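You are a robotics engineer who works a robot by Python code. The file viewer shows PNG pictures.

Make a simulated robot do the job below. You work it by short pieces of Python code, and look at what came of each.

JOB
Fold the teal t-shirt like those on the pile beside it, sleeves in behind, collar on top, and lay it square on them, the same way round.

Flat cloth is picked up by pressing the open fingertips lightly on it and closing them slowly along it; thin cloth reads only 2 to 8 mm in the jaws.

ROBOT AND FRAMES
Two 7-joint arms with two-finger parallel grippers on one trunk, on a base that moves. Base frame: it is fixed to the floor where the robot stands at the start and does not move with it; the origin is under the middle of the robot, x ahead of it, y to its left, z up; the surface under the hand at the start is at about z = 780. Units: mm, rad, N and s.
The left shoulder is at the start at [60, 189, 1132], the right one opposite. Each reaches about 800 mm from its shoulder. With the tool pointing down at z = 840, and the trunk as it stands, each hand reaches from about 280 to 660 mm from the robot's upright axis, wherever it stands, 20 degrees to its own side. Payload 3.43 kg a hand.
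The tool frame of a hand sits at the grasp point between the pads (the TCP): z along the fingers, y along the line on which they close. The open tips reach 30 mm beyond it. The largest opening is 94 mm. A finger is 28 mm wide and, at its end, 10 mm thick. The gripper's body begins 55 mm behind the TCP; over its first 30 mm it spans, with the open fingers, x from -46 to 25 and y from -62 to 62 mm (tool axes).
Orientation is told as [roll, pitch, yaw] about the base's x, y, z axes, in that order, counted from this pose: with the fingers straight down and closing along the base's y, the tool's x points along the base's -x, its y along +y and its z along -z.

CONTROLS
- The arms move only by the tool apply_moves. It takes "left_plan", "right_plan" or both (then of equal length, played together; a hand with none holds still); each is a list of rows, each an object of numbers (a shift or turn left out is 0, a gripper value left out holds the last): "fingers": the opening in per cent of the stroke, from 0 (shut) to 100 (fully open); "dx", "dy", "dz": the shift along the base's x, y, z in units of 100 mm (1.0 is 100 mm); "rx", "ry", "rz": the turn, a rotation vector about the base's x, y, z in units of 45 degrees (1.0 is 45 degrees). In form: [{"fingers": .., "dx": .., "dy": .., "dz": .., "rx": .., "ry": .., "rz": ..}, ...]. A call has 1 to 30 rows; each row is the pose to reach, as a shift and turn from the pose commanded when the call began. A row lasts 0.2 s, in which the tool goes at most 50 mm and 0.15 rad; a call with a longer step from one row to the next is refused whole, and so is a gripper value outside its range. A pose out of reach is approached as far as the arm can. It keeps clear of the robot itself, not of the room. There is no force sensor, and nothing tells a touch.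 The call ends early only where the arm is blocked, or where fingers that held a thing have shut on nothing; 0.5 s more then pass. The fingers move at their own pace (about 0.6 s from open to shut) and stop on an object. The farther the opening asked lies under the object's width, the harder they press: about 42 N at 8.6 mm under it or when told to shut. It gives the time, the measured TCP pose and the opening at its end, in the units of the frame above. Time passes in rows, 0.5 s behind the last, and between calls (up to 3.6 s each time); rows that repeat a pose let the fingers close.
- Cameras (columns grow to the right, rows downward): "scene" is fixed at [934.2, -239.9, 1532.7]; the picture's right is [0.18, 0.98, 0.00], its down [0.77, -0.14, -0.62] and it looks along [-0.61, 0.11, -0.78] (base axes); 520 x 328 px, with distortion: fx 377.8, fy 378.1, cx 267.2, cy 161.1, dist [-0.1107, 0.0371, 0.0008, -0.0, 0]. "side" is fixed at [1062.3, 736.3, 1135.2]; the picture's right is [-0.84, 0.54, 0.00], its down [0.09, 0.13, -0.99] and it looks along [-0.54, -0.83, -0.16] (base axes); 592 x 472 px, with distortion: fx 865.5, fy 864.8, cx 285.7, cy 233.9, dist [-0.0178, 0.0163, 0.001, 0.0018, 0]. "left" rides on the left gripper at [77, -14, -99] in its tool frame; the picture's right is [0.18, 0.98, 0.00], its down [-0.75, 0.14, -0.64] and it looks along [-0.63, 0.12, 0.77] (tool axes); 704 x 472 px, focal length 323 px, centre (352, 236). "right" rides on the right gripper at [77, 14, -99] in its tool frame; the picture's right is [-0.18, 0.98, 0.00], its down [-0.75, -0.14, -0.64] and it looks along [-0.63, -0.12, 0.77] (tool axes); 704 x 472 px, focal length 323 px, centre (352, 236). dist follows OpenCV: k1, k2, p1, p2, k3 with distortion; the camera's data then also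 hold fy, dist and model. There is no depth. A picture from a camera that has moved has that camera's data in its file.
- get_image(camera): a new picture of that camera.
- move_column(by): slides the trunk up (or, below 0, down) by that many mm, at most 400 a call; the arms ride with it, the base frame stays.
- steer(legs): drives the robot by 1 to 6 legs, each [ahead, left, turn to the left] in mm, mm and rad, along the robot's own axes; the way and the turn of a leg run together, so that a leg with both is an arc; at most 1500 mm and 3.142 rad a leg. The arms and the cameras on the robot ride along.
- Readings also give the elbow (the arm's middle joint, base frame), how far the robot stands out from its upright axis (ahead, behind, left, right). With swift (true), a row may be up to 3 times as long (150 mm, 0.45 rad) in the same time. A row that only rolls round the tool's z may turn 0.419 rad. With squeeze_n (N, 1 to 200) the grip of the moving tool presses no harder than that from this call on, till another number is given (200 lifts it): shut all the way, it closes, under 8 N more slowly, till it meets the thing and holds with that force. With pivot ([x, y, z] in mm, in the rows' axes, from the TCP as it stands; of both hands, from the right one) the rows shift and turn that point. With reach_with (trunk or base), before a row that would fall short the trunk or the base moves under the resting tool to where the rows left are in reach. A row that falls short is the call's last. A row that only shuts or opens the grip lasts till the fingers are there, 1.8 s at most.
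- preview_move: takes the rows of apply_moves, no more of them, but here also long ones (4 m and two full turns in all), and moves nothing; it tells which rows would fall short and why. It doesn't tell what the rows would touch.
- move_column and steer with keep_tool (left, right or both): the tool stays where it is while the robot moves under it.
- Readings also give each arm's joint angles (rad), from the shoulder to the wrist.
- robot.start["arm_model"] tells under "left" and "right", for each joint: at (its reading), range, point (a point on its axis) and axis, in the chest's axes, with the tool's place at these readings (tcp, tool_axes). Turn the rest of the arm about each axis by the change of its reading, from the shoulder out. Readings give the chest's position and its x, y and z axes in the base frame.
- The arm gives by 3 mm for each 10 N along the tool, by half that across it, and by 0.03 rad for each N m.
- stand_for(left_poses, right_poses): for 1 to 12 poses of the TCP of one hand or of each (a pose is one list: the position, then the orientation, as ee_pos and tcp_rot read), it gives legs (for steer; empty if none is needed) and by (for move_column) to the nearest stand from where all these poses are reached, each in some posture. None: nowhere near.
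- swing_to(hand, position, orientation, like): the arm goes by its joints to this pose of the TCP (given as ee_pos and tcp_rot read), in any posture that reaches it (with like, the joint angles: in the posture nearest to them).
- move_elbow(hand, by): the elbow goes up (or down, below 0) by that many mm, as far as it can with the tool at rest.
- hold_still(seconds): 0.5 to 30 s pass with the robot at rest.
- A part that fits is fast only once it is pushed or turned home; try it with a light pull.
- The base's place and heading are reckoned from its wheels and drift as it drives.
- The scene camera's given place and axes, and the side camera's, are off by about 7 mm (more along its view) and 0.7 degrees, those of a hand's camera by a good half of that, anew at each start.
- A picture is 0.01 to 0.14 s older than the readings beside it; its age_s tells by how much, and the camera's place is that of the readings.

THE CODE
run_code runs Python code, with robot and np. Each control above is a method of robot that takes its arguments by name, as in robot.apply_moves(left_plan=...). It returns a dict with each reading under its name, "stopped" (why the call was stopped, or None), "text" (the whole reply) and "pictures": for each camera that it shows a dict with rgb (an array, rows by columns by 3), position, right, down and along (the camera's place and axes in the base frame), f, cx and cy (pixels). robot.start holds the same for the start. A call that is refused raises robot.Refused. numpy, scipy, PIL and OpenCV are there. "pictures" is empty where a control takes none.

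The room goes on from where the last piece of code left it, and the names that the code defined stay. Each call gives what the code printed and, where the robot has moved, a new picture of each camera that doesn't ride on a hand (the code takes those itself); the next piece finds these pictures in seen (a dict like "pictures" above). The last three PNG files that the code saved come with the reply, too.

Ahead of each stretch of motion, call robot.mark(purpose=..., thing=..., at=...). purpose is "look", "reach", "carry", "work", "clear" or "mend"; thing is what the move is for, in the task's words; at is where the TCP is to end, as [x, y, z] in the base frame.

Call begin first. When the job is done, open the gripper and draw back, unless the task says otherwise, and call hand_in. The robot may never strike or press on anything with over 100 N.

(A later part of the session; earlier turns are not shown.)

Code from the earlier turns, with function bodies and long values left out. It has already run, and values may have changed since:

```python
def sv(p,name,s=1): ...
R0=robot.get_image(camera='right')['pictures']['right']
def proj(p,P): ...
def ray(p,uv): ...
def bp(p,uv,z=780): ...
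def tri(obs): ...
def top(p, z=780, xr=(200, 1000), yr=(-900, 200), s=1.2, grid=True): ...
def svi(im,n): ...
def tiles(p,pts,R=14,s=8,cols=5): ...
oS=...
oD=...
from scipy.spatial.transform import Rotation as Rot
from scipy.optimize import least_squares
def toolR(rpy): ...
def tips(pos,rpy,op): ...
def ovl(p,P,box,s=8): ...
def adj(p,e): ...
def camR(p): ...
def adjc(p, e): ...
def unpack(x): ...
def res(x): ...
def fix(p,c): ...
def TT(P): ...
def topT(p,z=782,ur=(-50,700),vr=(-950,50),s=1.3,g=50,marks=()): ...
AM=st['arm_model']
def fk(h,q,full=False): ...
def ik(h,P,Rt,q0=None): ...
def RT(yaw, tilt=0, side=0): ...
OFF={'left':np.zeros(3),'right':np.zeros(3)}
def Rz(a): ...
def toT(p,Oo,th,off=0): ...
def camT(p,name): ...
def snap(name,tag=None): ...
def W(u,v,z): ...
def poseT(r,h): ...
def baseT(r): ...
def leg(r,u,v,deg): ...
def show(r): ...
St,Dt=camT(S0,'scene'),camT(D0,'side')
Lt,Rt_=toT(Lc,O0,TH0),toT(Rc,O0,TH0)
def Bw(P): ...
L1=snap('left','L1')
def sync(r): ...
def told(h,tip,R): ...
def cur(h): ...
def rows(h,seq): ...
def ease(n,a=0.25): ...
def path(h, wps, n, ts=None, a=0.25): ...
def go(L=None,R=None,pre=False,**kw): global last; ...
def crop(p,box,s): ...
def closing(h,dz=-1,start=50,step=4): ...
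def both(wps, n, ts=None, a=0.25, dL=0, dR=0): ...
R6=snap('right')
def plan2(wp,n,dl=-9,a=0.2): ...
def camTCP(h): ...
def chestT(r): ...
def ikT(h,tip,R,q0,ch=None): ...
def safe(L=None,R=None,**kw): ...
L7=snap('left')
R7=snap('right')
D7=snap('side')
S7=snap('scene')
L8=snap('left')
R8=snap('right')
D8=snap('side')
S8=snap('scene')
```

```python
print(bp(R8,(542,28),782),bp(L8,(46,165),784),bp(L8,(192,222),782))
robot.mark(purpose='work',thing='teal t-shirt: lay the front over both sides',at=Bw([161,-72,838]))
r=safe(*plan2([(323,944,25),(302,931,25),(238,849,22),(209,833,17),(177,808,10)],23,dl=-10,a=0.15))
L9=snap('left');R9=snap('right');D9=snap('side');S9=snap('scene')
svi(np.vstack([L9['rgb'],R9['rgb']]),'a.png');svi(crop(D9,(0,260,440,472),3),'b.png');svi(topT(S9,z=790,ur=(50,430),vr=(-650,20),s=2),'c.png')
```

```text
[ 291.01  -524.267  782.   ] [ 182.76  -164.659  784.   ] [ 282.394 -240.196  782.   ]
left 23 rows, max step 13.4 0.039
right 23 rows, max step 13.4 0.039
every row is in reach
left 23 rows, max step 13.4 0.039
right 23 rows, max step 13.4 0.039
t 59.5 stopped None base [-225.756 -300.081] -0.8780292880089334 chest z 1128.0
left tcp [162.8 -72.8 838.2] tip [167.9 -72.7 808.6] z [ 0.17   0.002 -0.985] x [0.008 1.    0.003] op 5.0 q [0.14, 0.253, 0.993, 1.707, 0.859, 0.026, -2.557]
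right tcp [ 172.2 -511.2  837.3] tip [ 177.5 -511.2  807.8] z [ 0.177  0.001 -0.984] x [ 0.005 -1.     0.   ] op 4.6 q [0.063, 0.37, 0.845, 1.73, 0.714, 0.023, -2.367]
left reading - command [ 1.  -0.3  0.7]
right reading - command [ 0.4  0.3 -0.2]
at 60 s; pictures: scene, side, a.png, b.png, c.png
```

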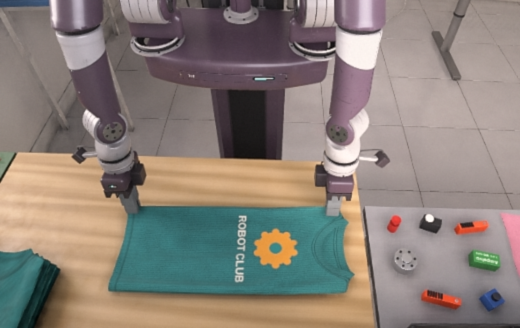

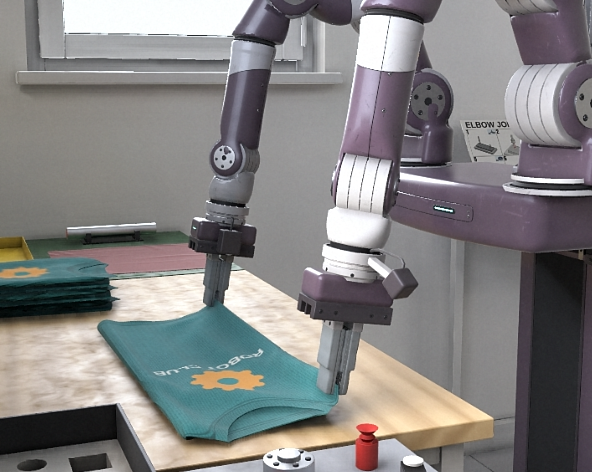

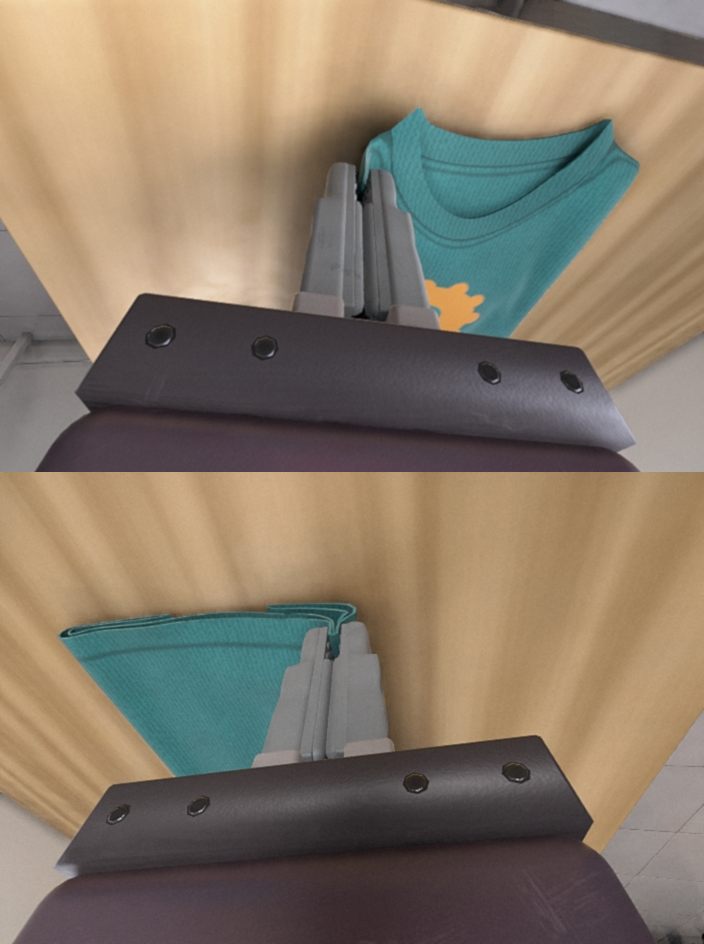

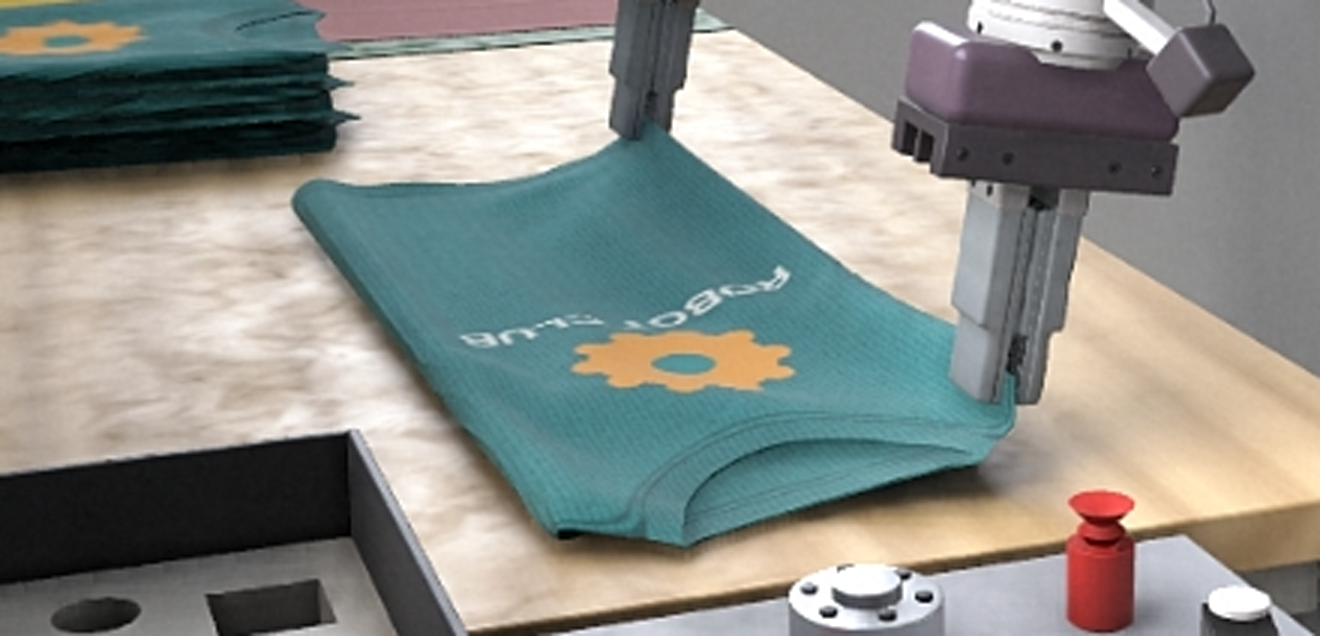

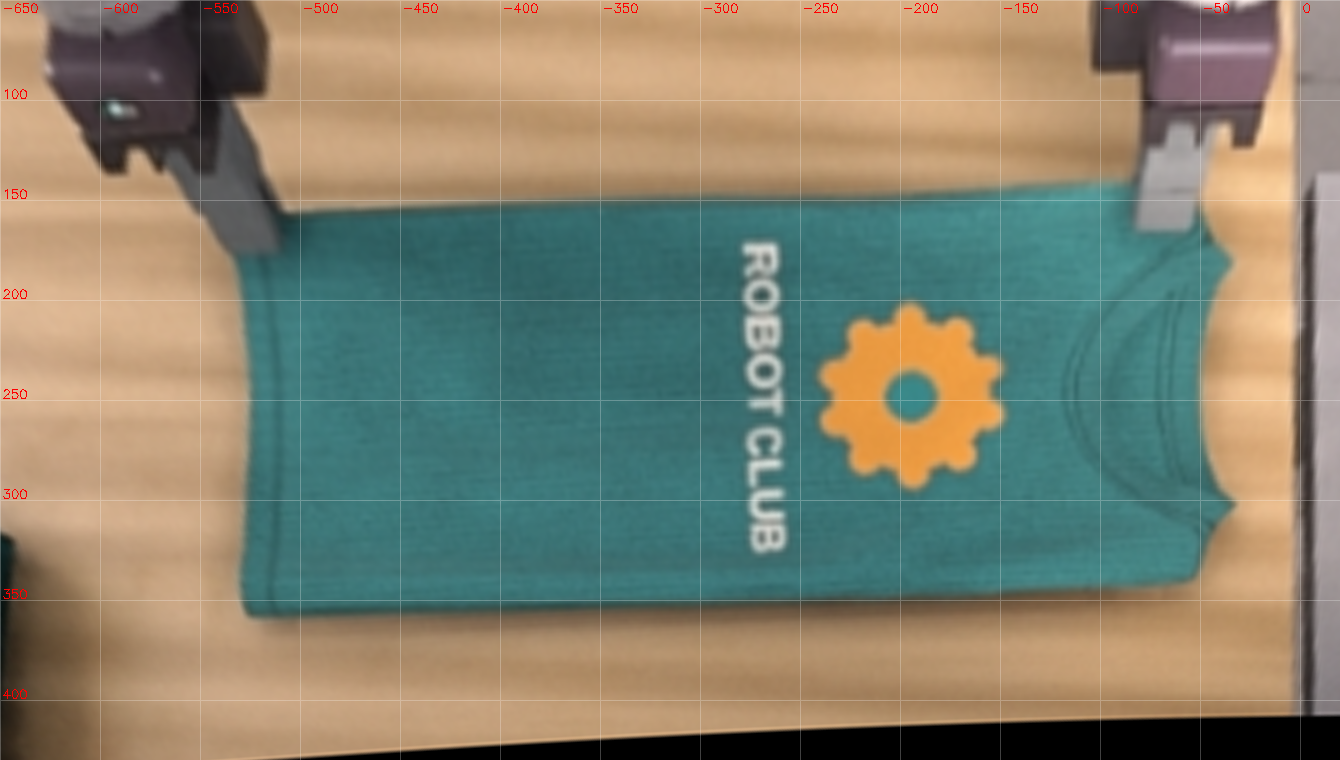

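```python
print(tri([(S9,(275.8,248)),(D9,(228,381))]))
def orange(p):
    a=p['rgb'].astype(float);return np.clip((a[...,0]-a[...,2]-10)/60,0,1)*np.clip((a[...,0]-a[...,1])/25,0,1)
svi(crop(D9,(90,290,350,460),5),'a.png')
svi(np.hstack([topT(c,z=797,ur=(130,380),vr=(-320,-20),s=2.2) for c in(S9,D9)]),'b.png')
print([bp(R9,uv,z).round(1) for uv,z in[((268,136),782),((172,142),782),((59,163),787)]])
```

```text
(array([ 249.741, -193.081,  792.453]), [array([ 0. , -0.2]), array([-0.2,  0.2])])
[array([ 220.4, -524.4,  782. ]), array([ 279.8, -526.4,  782. ]), array([ 364.1, -522.4,  787. ])]
at 60 s; pictures: a.png, b.png
```

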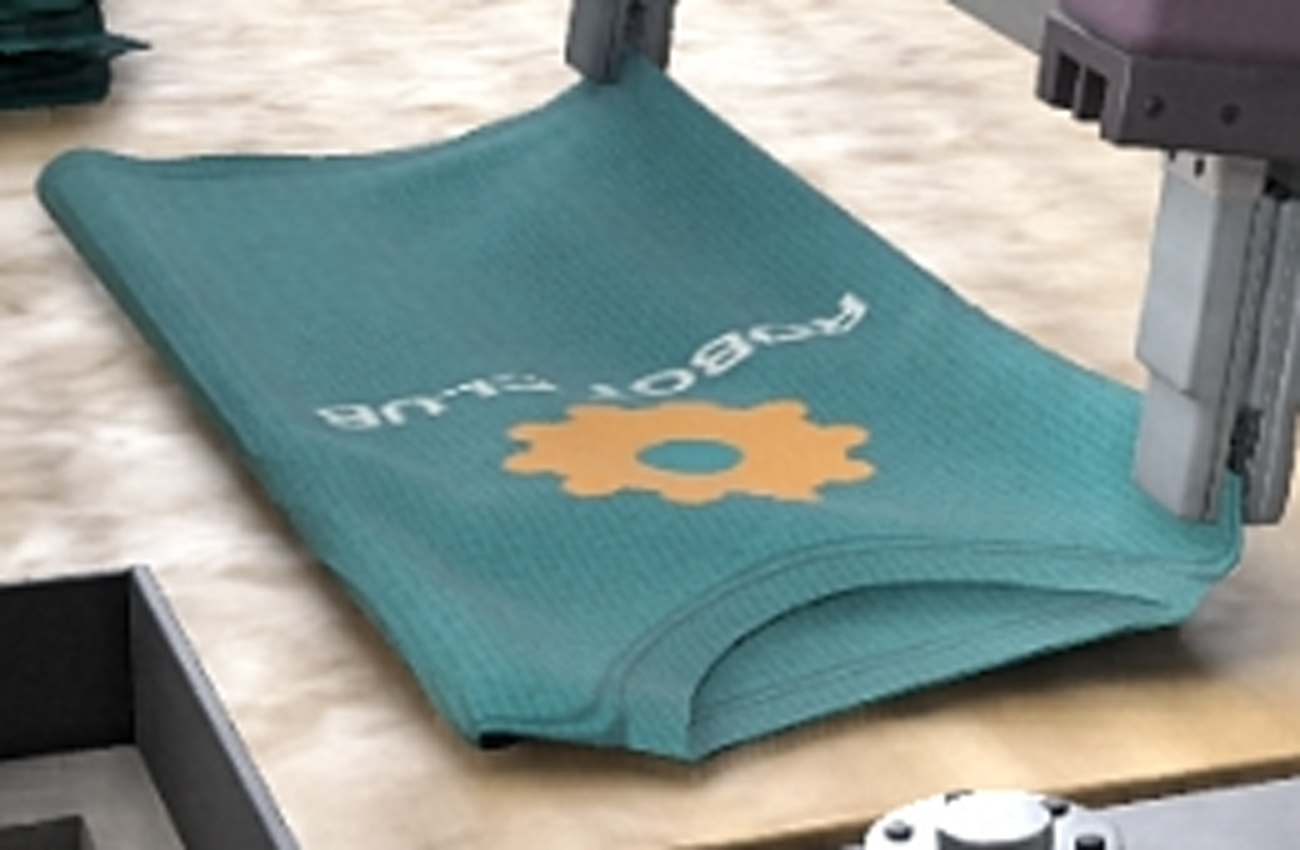

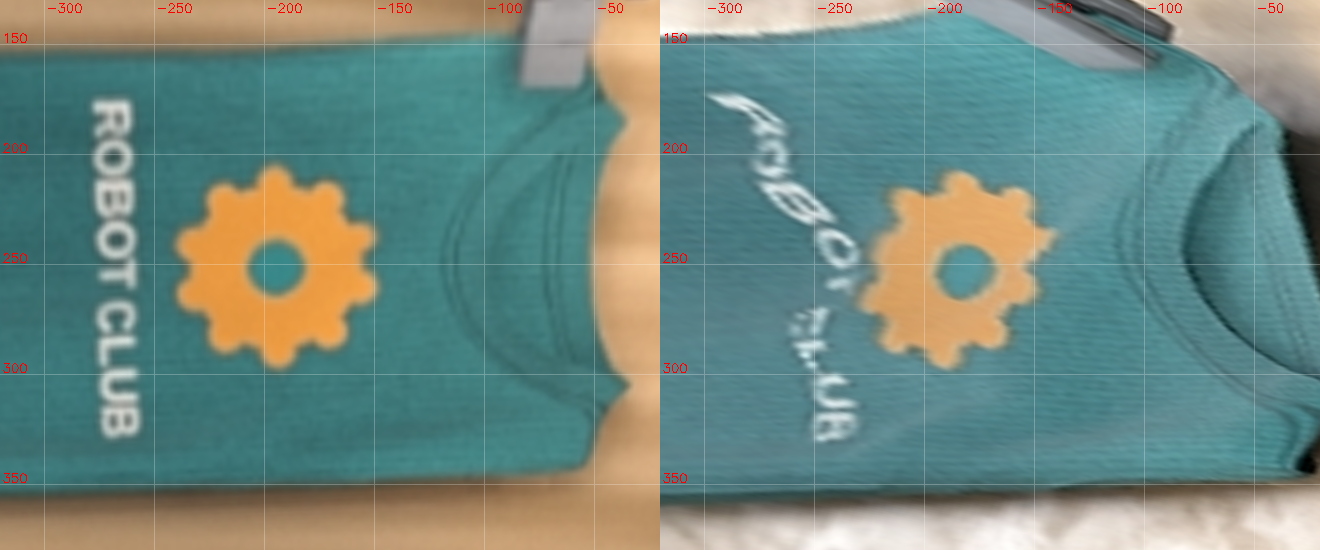

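```python
print('pile bottom far corner',bp(L1,(75,240),783),'near',bp(L1,(30,114),783),'top far',bp(L1,(52,264),824))
def chest_at(u,v,deg,z): return np.array([u,v,z]),Rz(np.radians(deg))
def ikq3(h,tip,R,ch,q3=0.45):
    cp,cR=ch;P=cR.T@(np.array(tip,float)-30*R[:,2]-cp);Rt=cR.T@R
    m=AM[h];lo,hi=np.array(m['range']).T
    yaw=np.arctan2(-Rt[1,0],-Rt[0,0]);q1=np.arctan2(P[1]-m['point'][0][1],P[0]-59)
    if h=='left' and yaw>1: yaw-=2*np.pi
    q0=np.array([q1 if h=='left' else -q1,0.7,q3,1.6,0,0.4,np.clip((yaw-q1)*(1 if h=='left' else -1),-2.95,2.95)]);q0=np.clip(q0,lo+1e-3,hi-1e-3)
    def f(q):
        p,Rr=fk(h,q);return np.r_[p-P,200*Rot.from_matrix(Rr@Rt.T).as_rotvec(),1.0*(q[2]-q3)]
    s=least_squares(f,q0,bounds=(lo,hi));q=s.x
    p,Rr,pts=fk(h,q,True);ch_=np.array([pts[1],pts[2],pts[3],pts[5],pts[6]])@cR.T+cp
    return q,np.linalg.norm(s.fun[:6]),ch_
def poly(c): return np.vstack([np.linspace(c[i],c[i+1],15) for i in range(len(c)-1)])
def clear(b,tl,tr,Rl,Rr):
    ch=chest_at(*b);ql,el,cl=ikq3('left',tl,Rl,ch);qr,er,cr=ikq3('right',tr,Rr,ch)
    d=np.linalg.norm(poly(cl)[:,None]-poly(cr)[None],axis=2).min()
    return d,el,er,ql,qr
for b in [(-225,-300,0),(-225,-300,-20),(-170,-290,-20),(-170,-290,-30),(-150,-250,-30),(-130,-250,-40),(-170,-220,-30),(-120,-300,-40),(-100,-350,-45),(-150,-330,-35)]:
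    d,el,er,ql,qr=clear((*b,1250),[330,-290,783],[174,-290,783],RT(-180),RT(0));print(b,round(d),round(el),round(er),ql.round(2),qr.round(2))
for b in [(-40,-560,-12),(0,-560,-12),(20,-560,-15),(-100,-620,-10),(-180,-757,0)]:
  for t in(0,10):
    d,el,er,ql,qr=clear((*b,1250),[530,-685,855],[525,-841,855],RT(-92,t),RT(88,t));print(b,t,round(d),round(el),round(er),ql.round(2),qr.round(2))
svi(crop(R0,(0,0,704,100),2),'a.png')
print(bp(Rt_,(463,16),0),bp(Rt_,(200,5),0),bp(Rt_,(175,2),0))
```

```text
pile bottom far corner [ 517.701 -668.034  783.   ] near [ 310.344 -646.91   783.   ] top far [ 533.665 -681.13   824.   ]
(-225, -300, 0) 73 0 0 [-0.35  1.6   0.43  0.15 -0.    0.96 -2.79] [-0.53  1.15  0.45  1.33  0.    0.21  0.52]
(-225, -300, -20) 131 0 0 [ 0.02  1.26  0.45  0.95 -0.    0.48 -2.81] [-0.82  1.26  0.45  0.96  0.    0.47  0.47]
(-170, -290, -20) 140 0 0 [-0.04  1.18  0.45  1.24 -0.    0.28 -2.75] [-0.86  1.17  0.45  1.27  0.    0.25  0.51]
(-170, -290, -30) 150 0 0 [ 0.16  1.14  0.45  1.4  -0.    0.16 -2.77] [-0.99  1.21  0.45  1.12  0.    0.36  0.46]
(-150, -250, -30) 149 0 0 [ 0.04  1.14  0.45  1.41 -0.    0.15 -2.66] [-0.92  1.16  0.45  1.31  0.    0.23  0.39]
(-130, -250, -40) 149 0 0 [ 0.23  1.11  0.45  1.62  0.03 -0.03 -2.7 ] [-1.06  1.17  0.45  1.27  0.    0.26  0.35]
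(-170, -220, -30) 147 0 0 [-0.    1.17  0.45  1.25 -0.    0.27 -2.62] [-0.83  1.17  0.45  1.26  0.    0.26  0.3 ]
(-120, -300, -40) 132 0 0 [ 0.37  1.1   0.45  1.73  0.01 -0.13 -2.82] [-1.18  1.18  0.45  1.21  0.    0.3   0.48]
(-100, -350, -45) 97 1 0 [ 0.66  0.73  1.13  1.38 -0.02 -0.1  -3.  ] [-1.36  1.21  0.45  1.11  0.    0.37  0.57]
(-150, -330, -35) 143 0 0 [ 0.36  1.09  0.49  1.57 -2.86  0.   -0.03] [-1.15  1.23  0.45  1.03  0.    0.42  0.53]
(-40, -560, -12) 0 155 0 0 [-0.35  1.56  0.01  0.61 -0.    0.96 -1.04] [-0.06  1.45  0.23  0.5   0.    0.96 -1.69]
(-40, -560, -12) 10 155 0 0 [-0.39  1.25  0.45  0.62 -0.16  0.68 -0.89] [-0.04  1.2   0.45  0.75  0.05  0.57 -1.74]
(0, -560, -12) 0 155 0 0 [-0.39  1.24  0.45  0.63 -0.    0.82 -1.  ] [-0.04  1.19  0.45  0.75  0.    0.75 -1.7 ]
(0, -560, -12) 10 155 0 0 [-0.44  1.13  0.45  0.91 -0.22  0.52 -0.78] [-0.03  1.08  0.45  1.05  0.08  0.39 -1.79]
(20, -560, -15) 0 155 0 0 [-0.37  1.14  0.45  0.87 -0.    0.68 -0.98] [-0.09  1.16  0.45  0.83  0.    0.7  -1.7 ]
(20, -560, -15) 10 155 0 0 [-0.42  1.06  0.45  1.1  -0.28  0.41 -0.68] [-0.08  1.06  0.45  1.11  0.09  0.35 -1.8 ]
(-100, -620, -10) 0 163 17 22 [-0.25  1.72 -0.22  0.61 -0.    0.96 -1.18] [-0.13  1.74 -0.21  0.57  0.    0.96 -1.58]
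(-100, -620, -10) 10 156 0 0 [-0.28  1.5   0.42  0.1  -0.09  0.96 -1.11] [-0.13  1.57  0.31  0.13  0.01  0.96 -1.59]
(-180, -757, 0) 0 179 63 58 [-0.18  1.83 -0.22  0.36 -0.    0.96 -1.43] [-0.16  1.82 -0.22  0.38  0.    0.96 -1.38]
(-180, -757, 0) 10 170 36 31 [-0.19  1.85 -0.22  0.34 -0.04  0.88 -1.4 ] [-0.17  1.85 -0.22  0.34 -0.03  0.89 -1.35]
[ 26.174 -50.874   0.   ] [  28.438 -862.509    0.   ] [  23.734 -936.837    0.   ]
at 60 s; pictures: a.png
```

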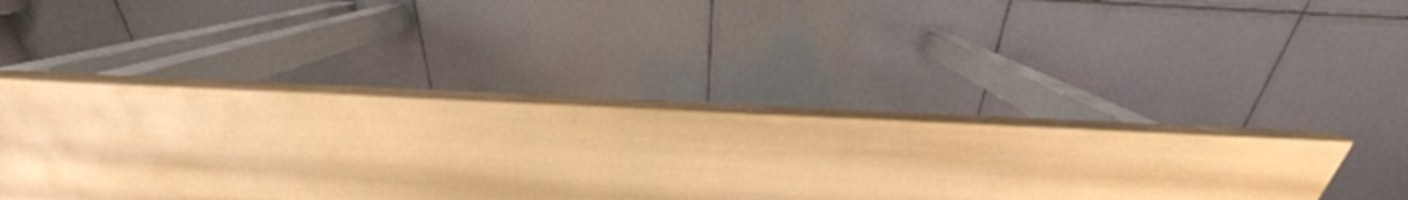

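```python
robot.mark(purpose='clear',thing='teal t-shirt, side folds',at=Bw([156,-72,885]))
def rel(h,yaw):
    t,R=cur(h)
    S=[((-2,-3),10,None),((-4,-5),9,18),((-6,-5),9,32),((-8,-1),8,42),((-10,10),6,50),((-11,25),4,56),((-11,40),2,60),((-11,48),0,62)]
    return [(t+[d[0],0,d[1]],RT(yaw,tl),f) for d,tl,f in S]
r=safe(rel('left',-90),rel('right',90))
L10=snap('left');R10=snap('right');D10=snap('side');S10=snap('scene')
svi(np.vstack([L10['rgb'],R10['rgb']]),'a.png');svi(crop(D10,(0,260,440,472),3),'b.png');svi(topT(S10,z=790,ur=(50,430),vr=(-650,20),s=2),'c.png')
```

```text
left 8 rows, max step 15.1 0.035
right 8 rows, max step 15.1 0.035
every row is in reach
left 8 rows, max step 15.1 0.035
right 8 rows, max step 15.1 0.035
t 63.0 stopped None base [-225.756 -300.081] -0.8780292880089334 chest z 1128.3
left tcp [156.9 -72.4 886.6] tip [156.8 -72.3 856.6] z [-0.002  0.004 -1.   ] x [0.007 1.    0.004] op 63.2 q [0.129, 0.565, 0.232, 2.128, -0.014, 0.216, -1.677]
right tcp [ 166.3 -511.3  885.9] tip [ 166.3 -511.4  855.9] z [ 0.003 -0.002 -1.   ] x [-0.002 -1.     0.002] op 60.2 q [0.056, 0.824, -0.213, 2.288, -0.002, 0.237, -1.637]
left reading - command [0.9 0.1 0.6]
right reading - command [ 0.3  0.2 -0.1]
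at 63 s; pictures: scene, side, a.png, b.png, c.png
```

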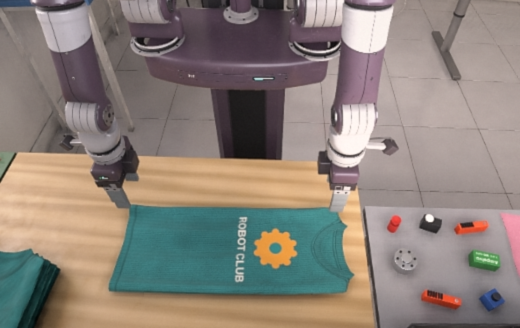

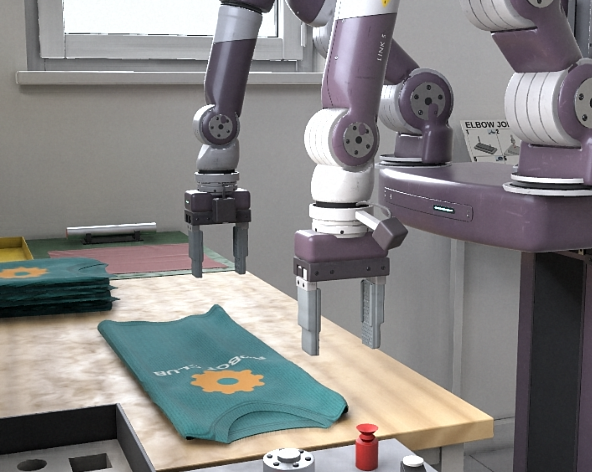

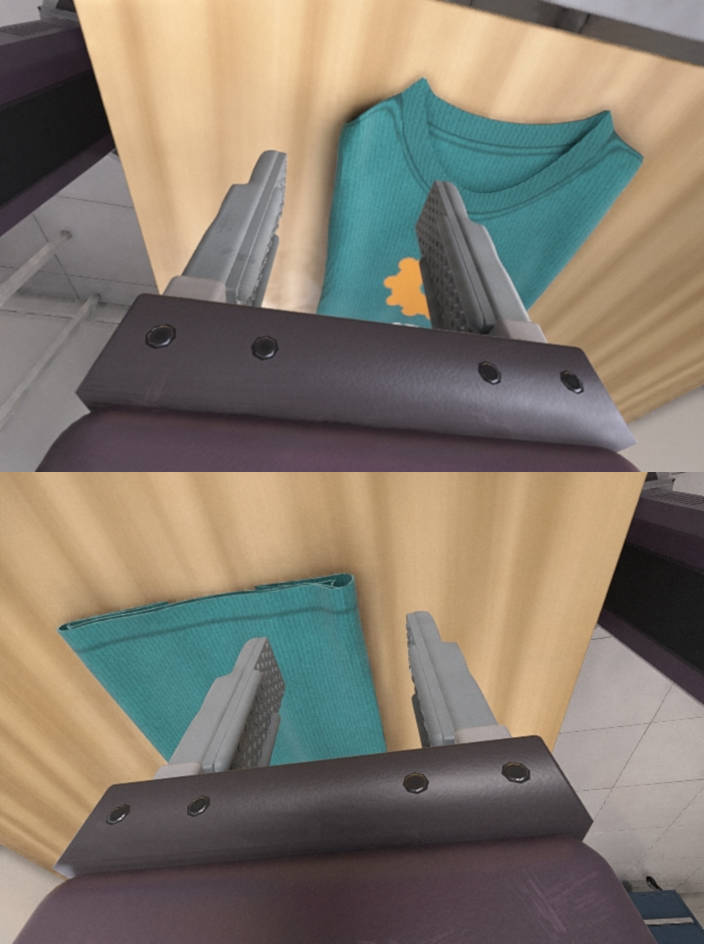

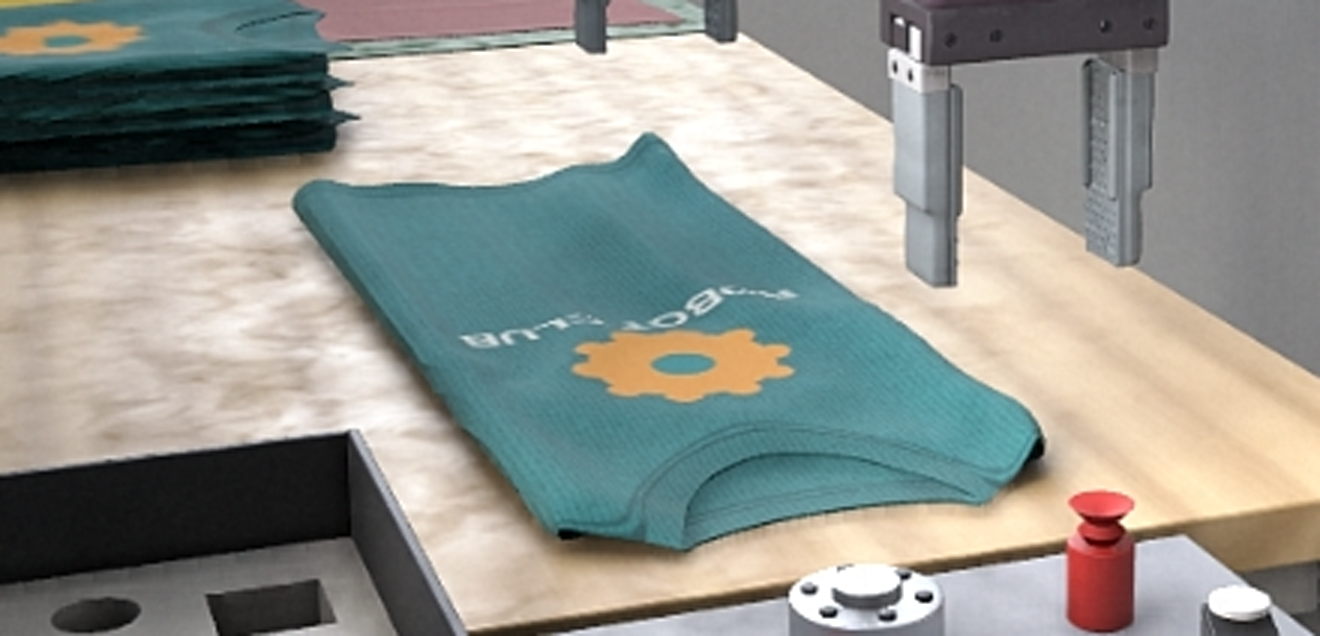

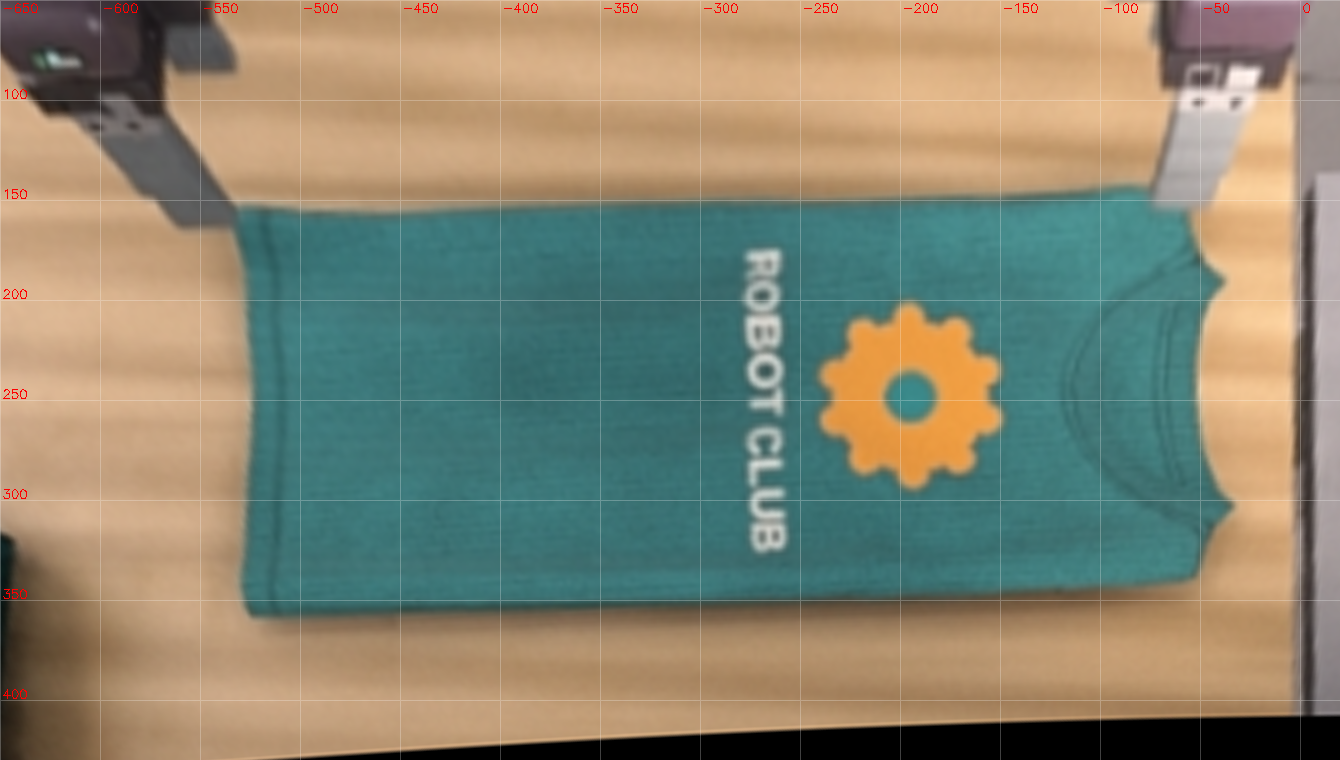

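```python
robot.mark(purpose='reach',thing='teal t-shirt, middle of the folded strip',at=Bw([331,-284,815]))
r=robot.move_column(by=120);show(r)
lg=leg(r,-175,-300,-25);print(lg)
r=robot.steer(legs=[lg]);show(r);print(r['text'][:300]);last=r;sync(r)
L11=snap('left');R11=snap('right');S11=snap('scene')
svi(np.vstack([L11['rgb'],R11['rgb']]),'a.png')
svi(np.vstack([topT(c,z=790,ur=(-30,400),vr=(-950,20),s=1.3) for c in (L11,R11)]),'b.png')
```

```text
t 65.0 stopped None base [-225.756 -300.081] -0.8780292880089334 chest z 1248.8
left tcp [ 156.8  -72.  1006.4] tip [156.8 -71.9 976.4] z [-0.002  0.004 -1.   ] x [0.009 1.    0.004] op 63.2 q [0.129, 0.553, 0.255, 2.117, -0.012, 0.216, -1.681]
right tcp [ 166.2 -511.3 1005.5] tip [ 166.2 -511.3  975.5] z [ 0.003 -0.    -1.   ] x [-0.003 -1.     0.   ] op 60.2 q [0.056, 0.824, -0.211, 2.288, -0.002, 0.234, -1.637]
[49.81592892234924, 11.528820024827509, -0.42100781099388496]
t 67.1 stopped None base [-173.375 -299.509] -25.171439801555838 chest z 1248.7
left tcp [ 266.7 -247.8 1006. ] tip [ 266.7 -247.7  976. ] z [-0.001  0.004 -1.   ] x [0.419 0.908 0.003] op 63.2 q [0.127, 0.557, 0.255, 2.115, -0.012, 0.216, -1.679]
right tcp [  94.7 -654.1 1005.7] tip [  94.8 -654.2  975.7] z [ 0.004 -0.002 -1.   ] x [-0.413 -0.911 -0.   ] op 60.2 q [0.054, 0.824, -0.211, 2.288, -0.002, 0.236, -1.637]
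time: 67.1
left_ee_pos: [576.0, -219.7, 1005.5]
left_tcp_rot: [-0.002, 0.003, -2.218]
left_opening: 63.2
left_joint angles: [0.127, 0.557, 0.255, 2.115, -0.012, 0.216, -1.679]
left_elbow: [494.0, -172.8, 1468.1]
right_ee_pos: [328.4, -580.0, 1006.2]
right_tcp_rot: [-0.004, 0.0, 0.93]
right_opening:
at 67 s; pictures: scene, side, a.png, b.png
```

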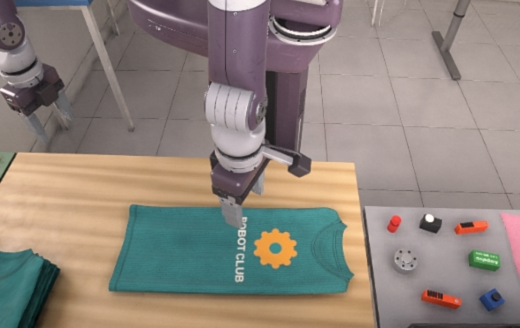

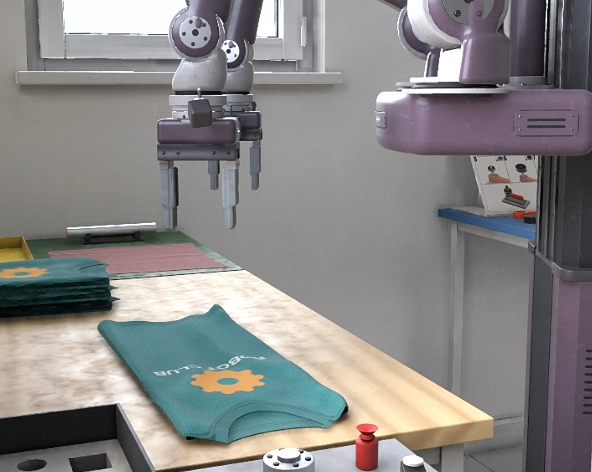

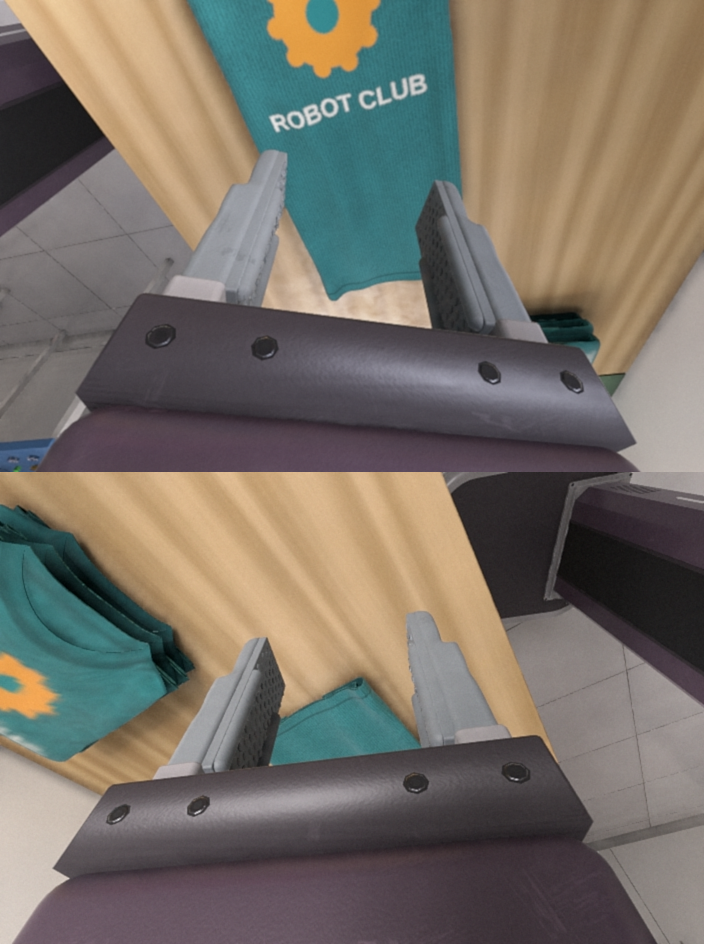

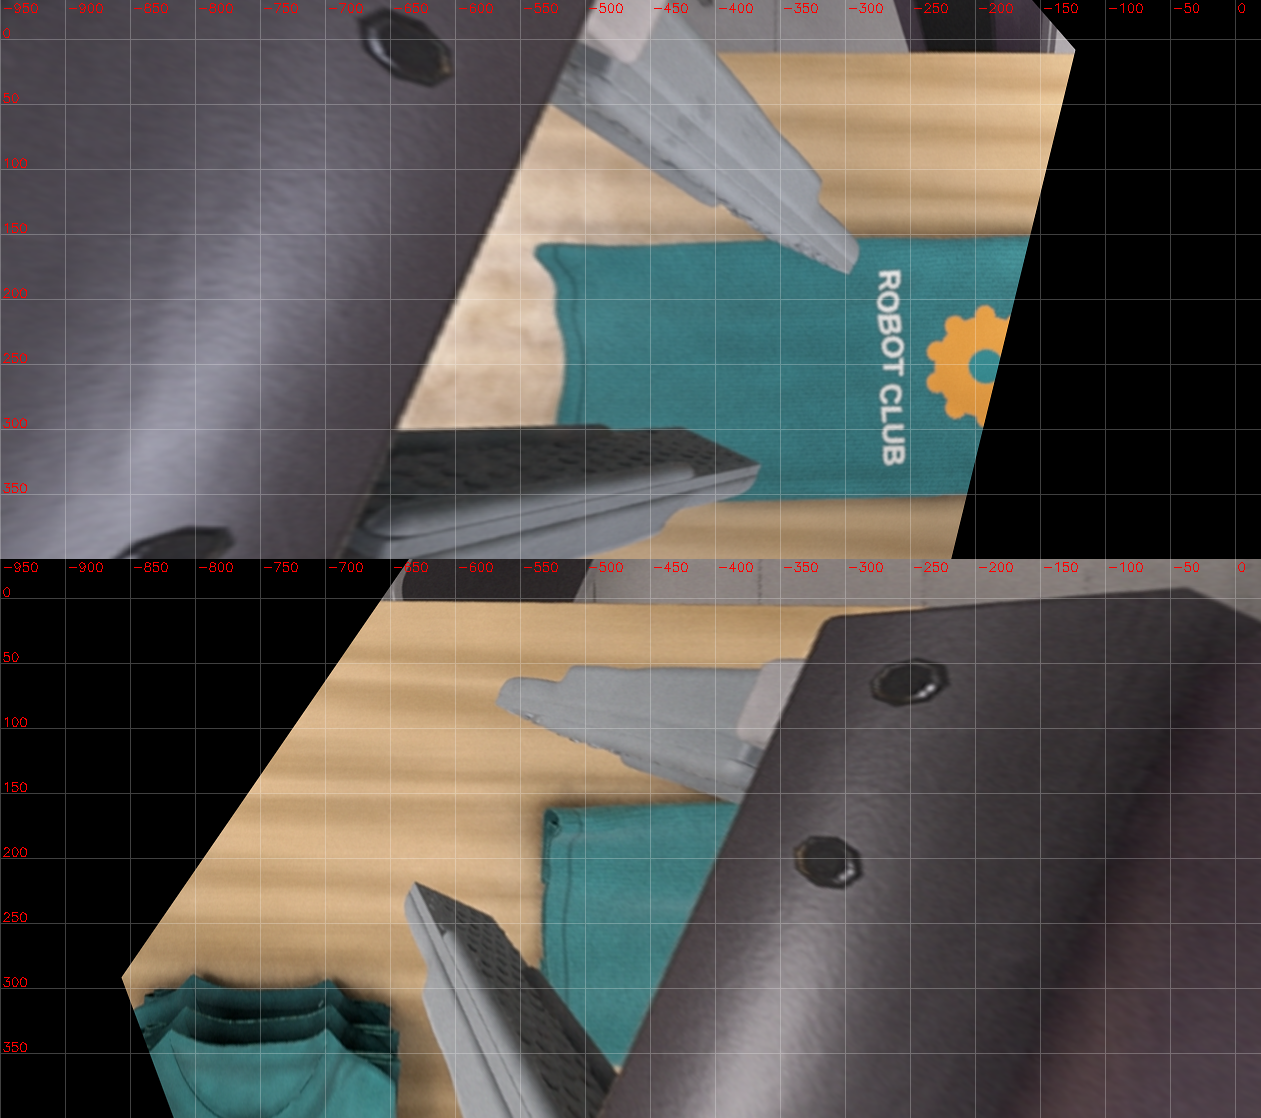

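```python
print('pgear',tri([(R11,(5,209)),(Dt,oD['pgear'])]))
print('pcolL',tri([(R11,(149,171)),(St,oS['pcolL']),(Dt,oD['pcolL'])]))
svi(np.hstack([topT(R11,z=830,ur=(250,620),vr=(-900,-600),s=2),topT(L11,z=790,ur=(250,620),vr=(-900,-600),s=2)]),'a.png')
svi(np.hstack([topT(R11,z=z,ur=(-550,100),vr=(-700,-50),s=1) for z in(150,260)]),'b.png')
OFF['left']=np.array([1.5,1.0,0.5]);OFF['right']=np.array([-4.,1.5,-0.5])
A=1.3
PL=path('left',[([315,-276,905],RT(-160),None),([331,-284.3,845],RT(-180-A),62)],16,ts=[0.7,1],a=0.2)
PR=path('right',[([160,-370,920],RT(15),None),([172,-287.8,845],RT(-A),62)],16,ts=[0.72,1],a=0.2)
go(PL,PR,pre=True)
```

```text
pgear (array([ 451.851, -758.737,  834.597]), [array([ 0.6, -0.3]), array([-0.2, -0.2])])
pcolL (array([ 296.512, -700.169,  829.221]), [array([-0.7,  1. ]), array([-0.7,  0.9]), array([1.8, 0.3])])
left 16 rows, max step 16.0 0.093
right 16 rows, max step 33.7 0.092
every row is in reach
at 67 s; pictures: scene, side, a.png, b.png
```

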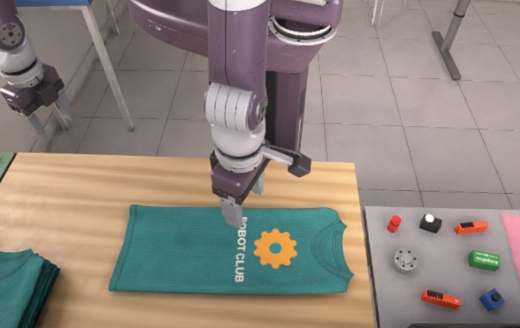

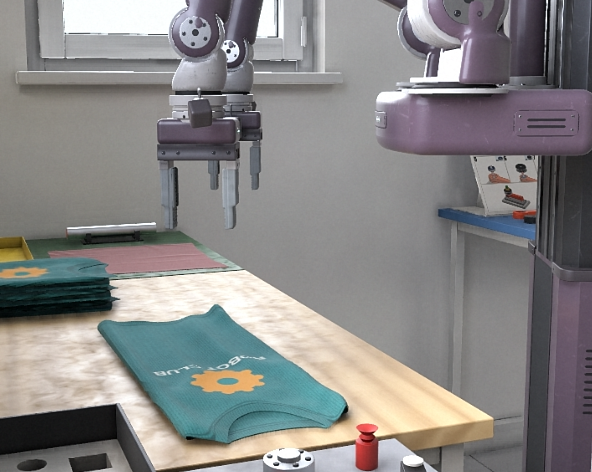

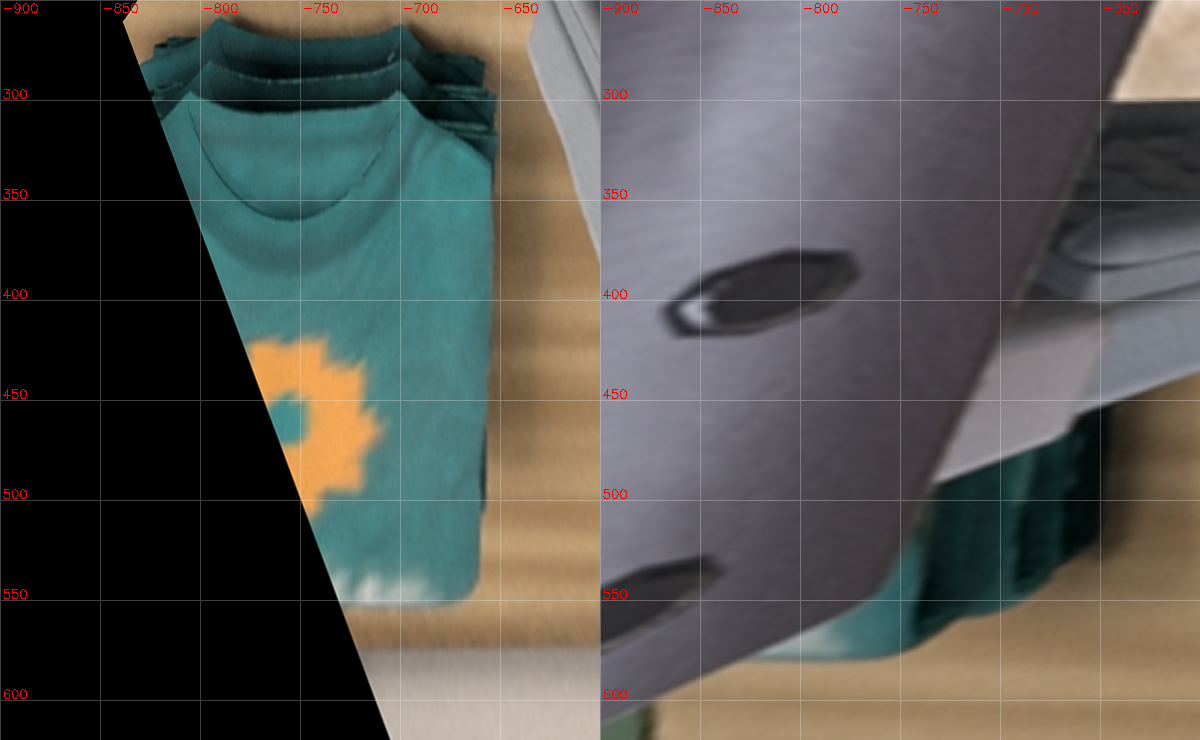

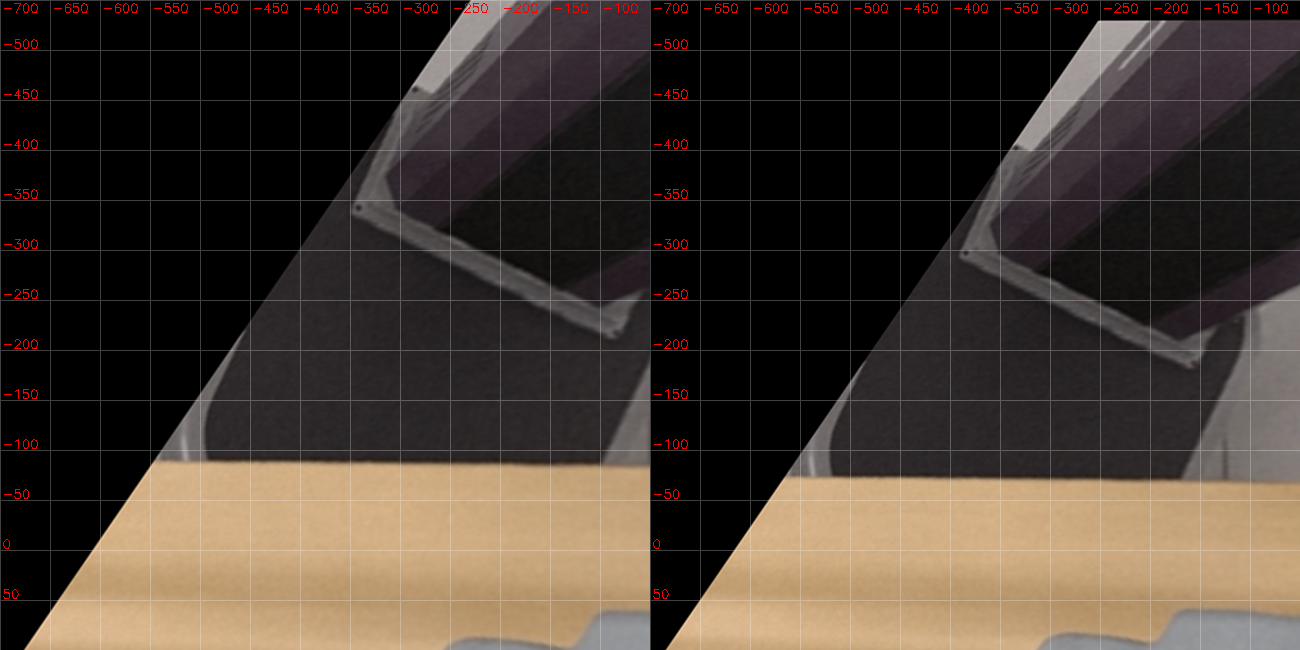

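```python
PL=path('left',[([315,-277,905],RT(-160),None),([331,-285.3,845],RT(-180-A),62)],16,ts=[0.7,1],a=0.2)
PR=path('right',[([160,-370,920],RT(15),None),([172,-288.8,845],RT(-A),62)],16,ts=[0.72,1],a=0.2)
r=safe(PL,PR)
L12=snap('left');R12=snap('right');S12=snap('scene')
svi(np.vstack([L12['rgb'],R12['rgb']]),'a.png')
svi(np.hstack([topT(c,z=790,ur=(100,400),vr=(-420,-160),s=2.5) for c in (L12,R12)]),'b.png')
```

```text
left 16 rows, max step 16.0 0.093
right 16 rows, max step 33.8 0.092
every row is in reach
left 16 rows, max step 16.0 0.093
right 16 rows, max step 33.8 0.092
t 70.8 stopped None base [-173.354 -299.607] -25.171439801555838 chest z 1248.7
left tcp [ 330.7 -284.3  874.7] tip [ 330.7 -284.4  844.7] z [-0.    -0.002 -1.   ] x [ 1.    -0.021 -0.   ] op 63.2 q [0.093, 1.044, 0.257, 1.639, 0.003, 0.202, -2.82]
right tcp [ 171.5 -287.7  875.9] tip [ 171.4 -287.9  845.9] z [-0.004 -0.005 -1.   ] x [-1.     0.024  0.004] op 60.2 q [-0.946, 1.281, -0.145, 1.695, -0.012, 0.312, 0.545]
left reading - command [-0.3  1.  -0.3]
right reading - command [-0.5  1.1  0.9]
at 71 s; pictures: scene, side, a.png, b.png
```

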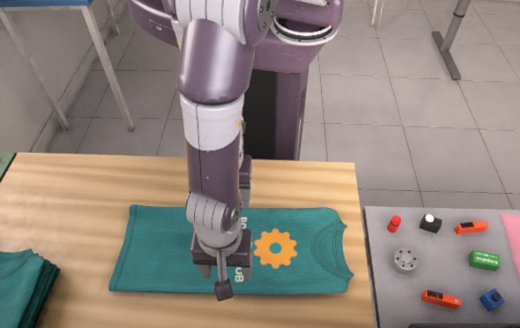

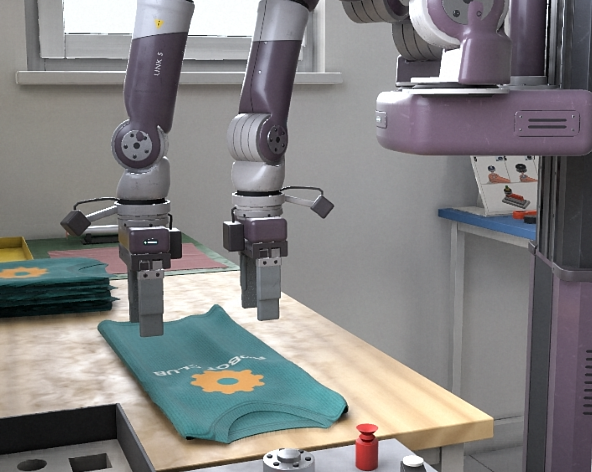

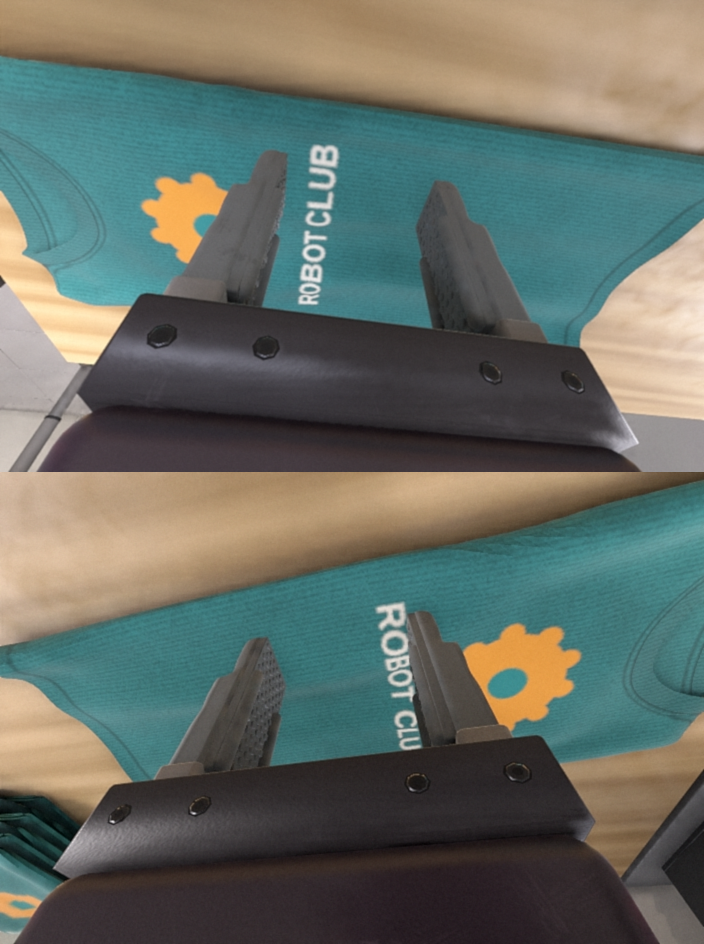

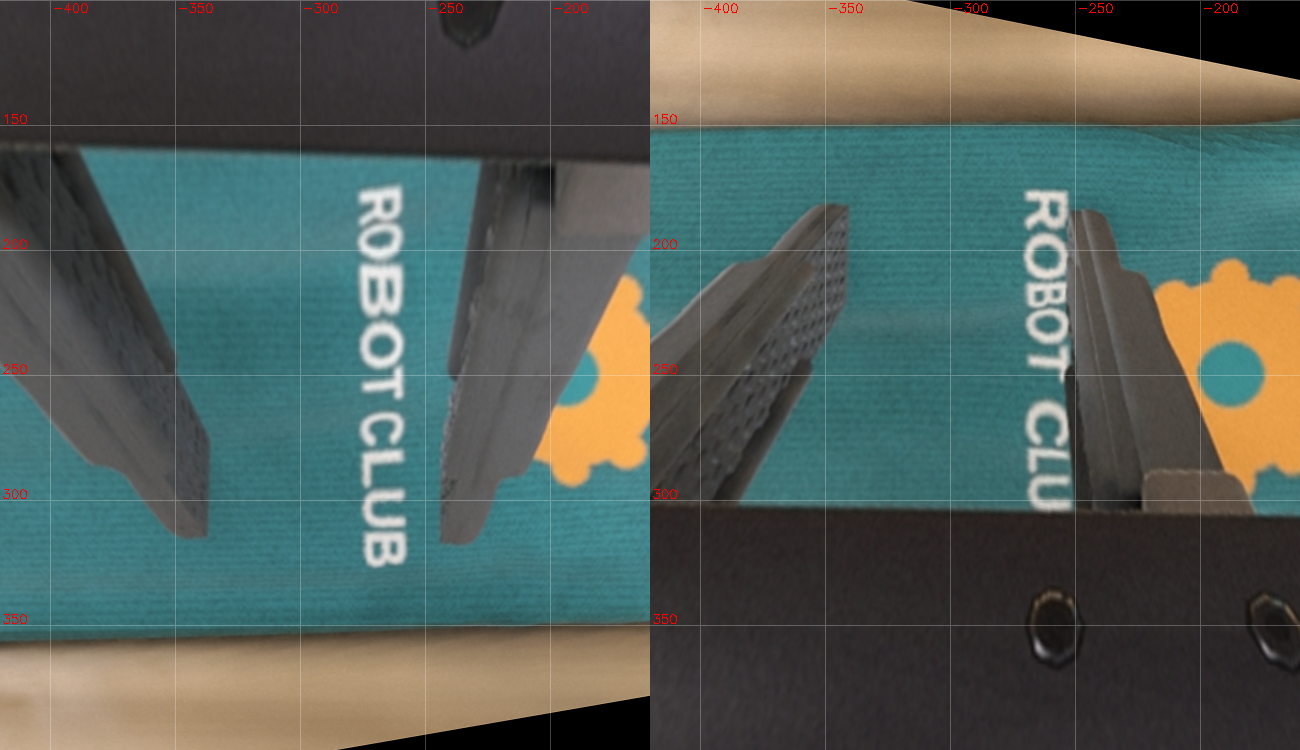

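```python
OFF['right']=np.array([-4.,-5.,-0.5])
PL=path('left',[([331,-285.3,802],None,None),([331,-285.3,781],None,None)],7,ts=[0.55,1])
PR=path('right',[([171.5,-289,802],None,None),([171.5,-289,781],None,None)],7,ts=[0.55,1])
r=safe(PL,PR)
L13=snap('left');R13=snap('right');D13=snap('side')
svi(np.vstack([crop(L13,(180,50,540,250),3),crop(R13,(180,50,540,250),3)]),'a.png');svi(crop(D13,(80,290,360,450),4),'b.png')
```

```text
left 7 rows, max step 14.1 0
right 7 rows, max step 14.3 0
every row is in reach
left 7 rows, max step 14.1 0
right 7 rows, max step 14.3 0
t 72.4 stopped None base [-173.375 -299.509] -25.171439801555838 chest z 1249.2
left tcp [ 330.7 -284.1  814.5] tip [ 330.7 -284.2  784.5] z [-0.001 -0.002 -1.   ] x [ 1.    -0.021 -0.001] op 60.2 q [0.094, 1.229, 0.265, 1.482, 0.009, 0.168, -2.827]
right tcp [ 170.7 -287.6  813.5] tip [ 170.6 -287.7  783.5] z [-0.002 -0.003 -1.   ] x [-1.     0.024  0.002] op 60.2 q [-0.958, 1.461, -0.122, 1.518, -0.009, 0.286, 0.553]
left reading - command [-0.3  1.2  3.5]
right reading - command [-0.8  1.4  2.5]
at 73 s; pictures: scene, side, a.png, b.png
```

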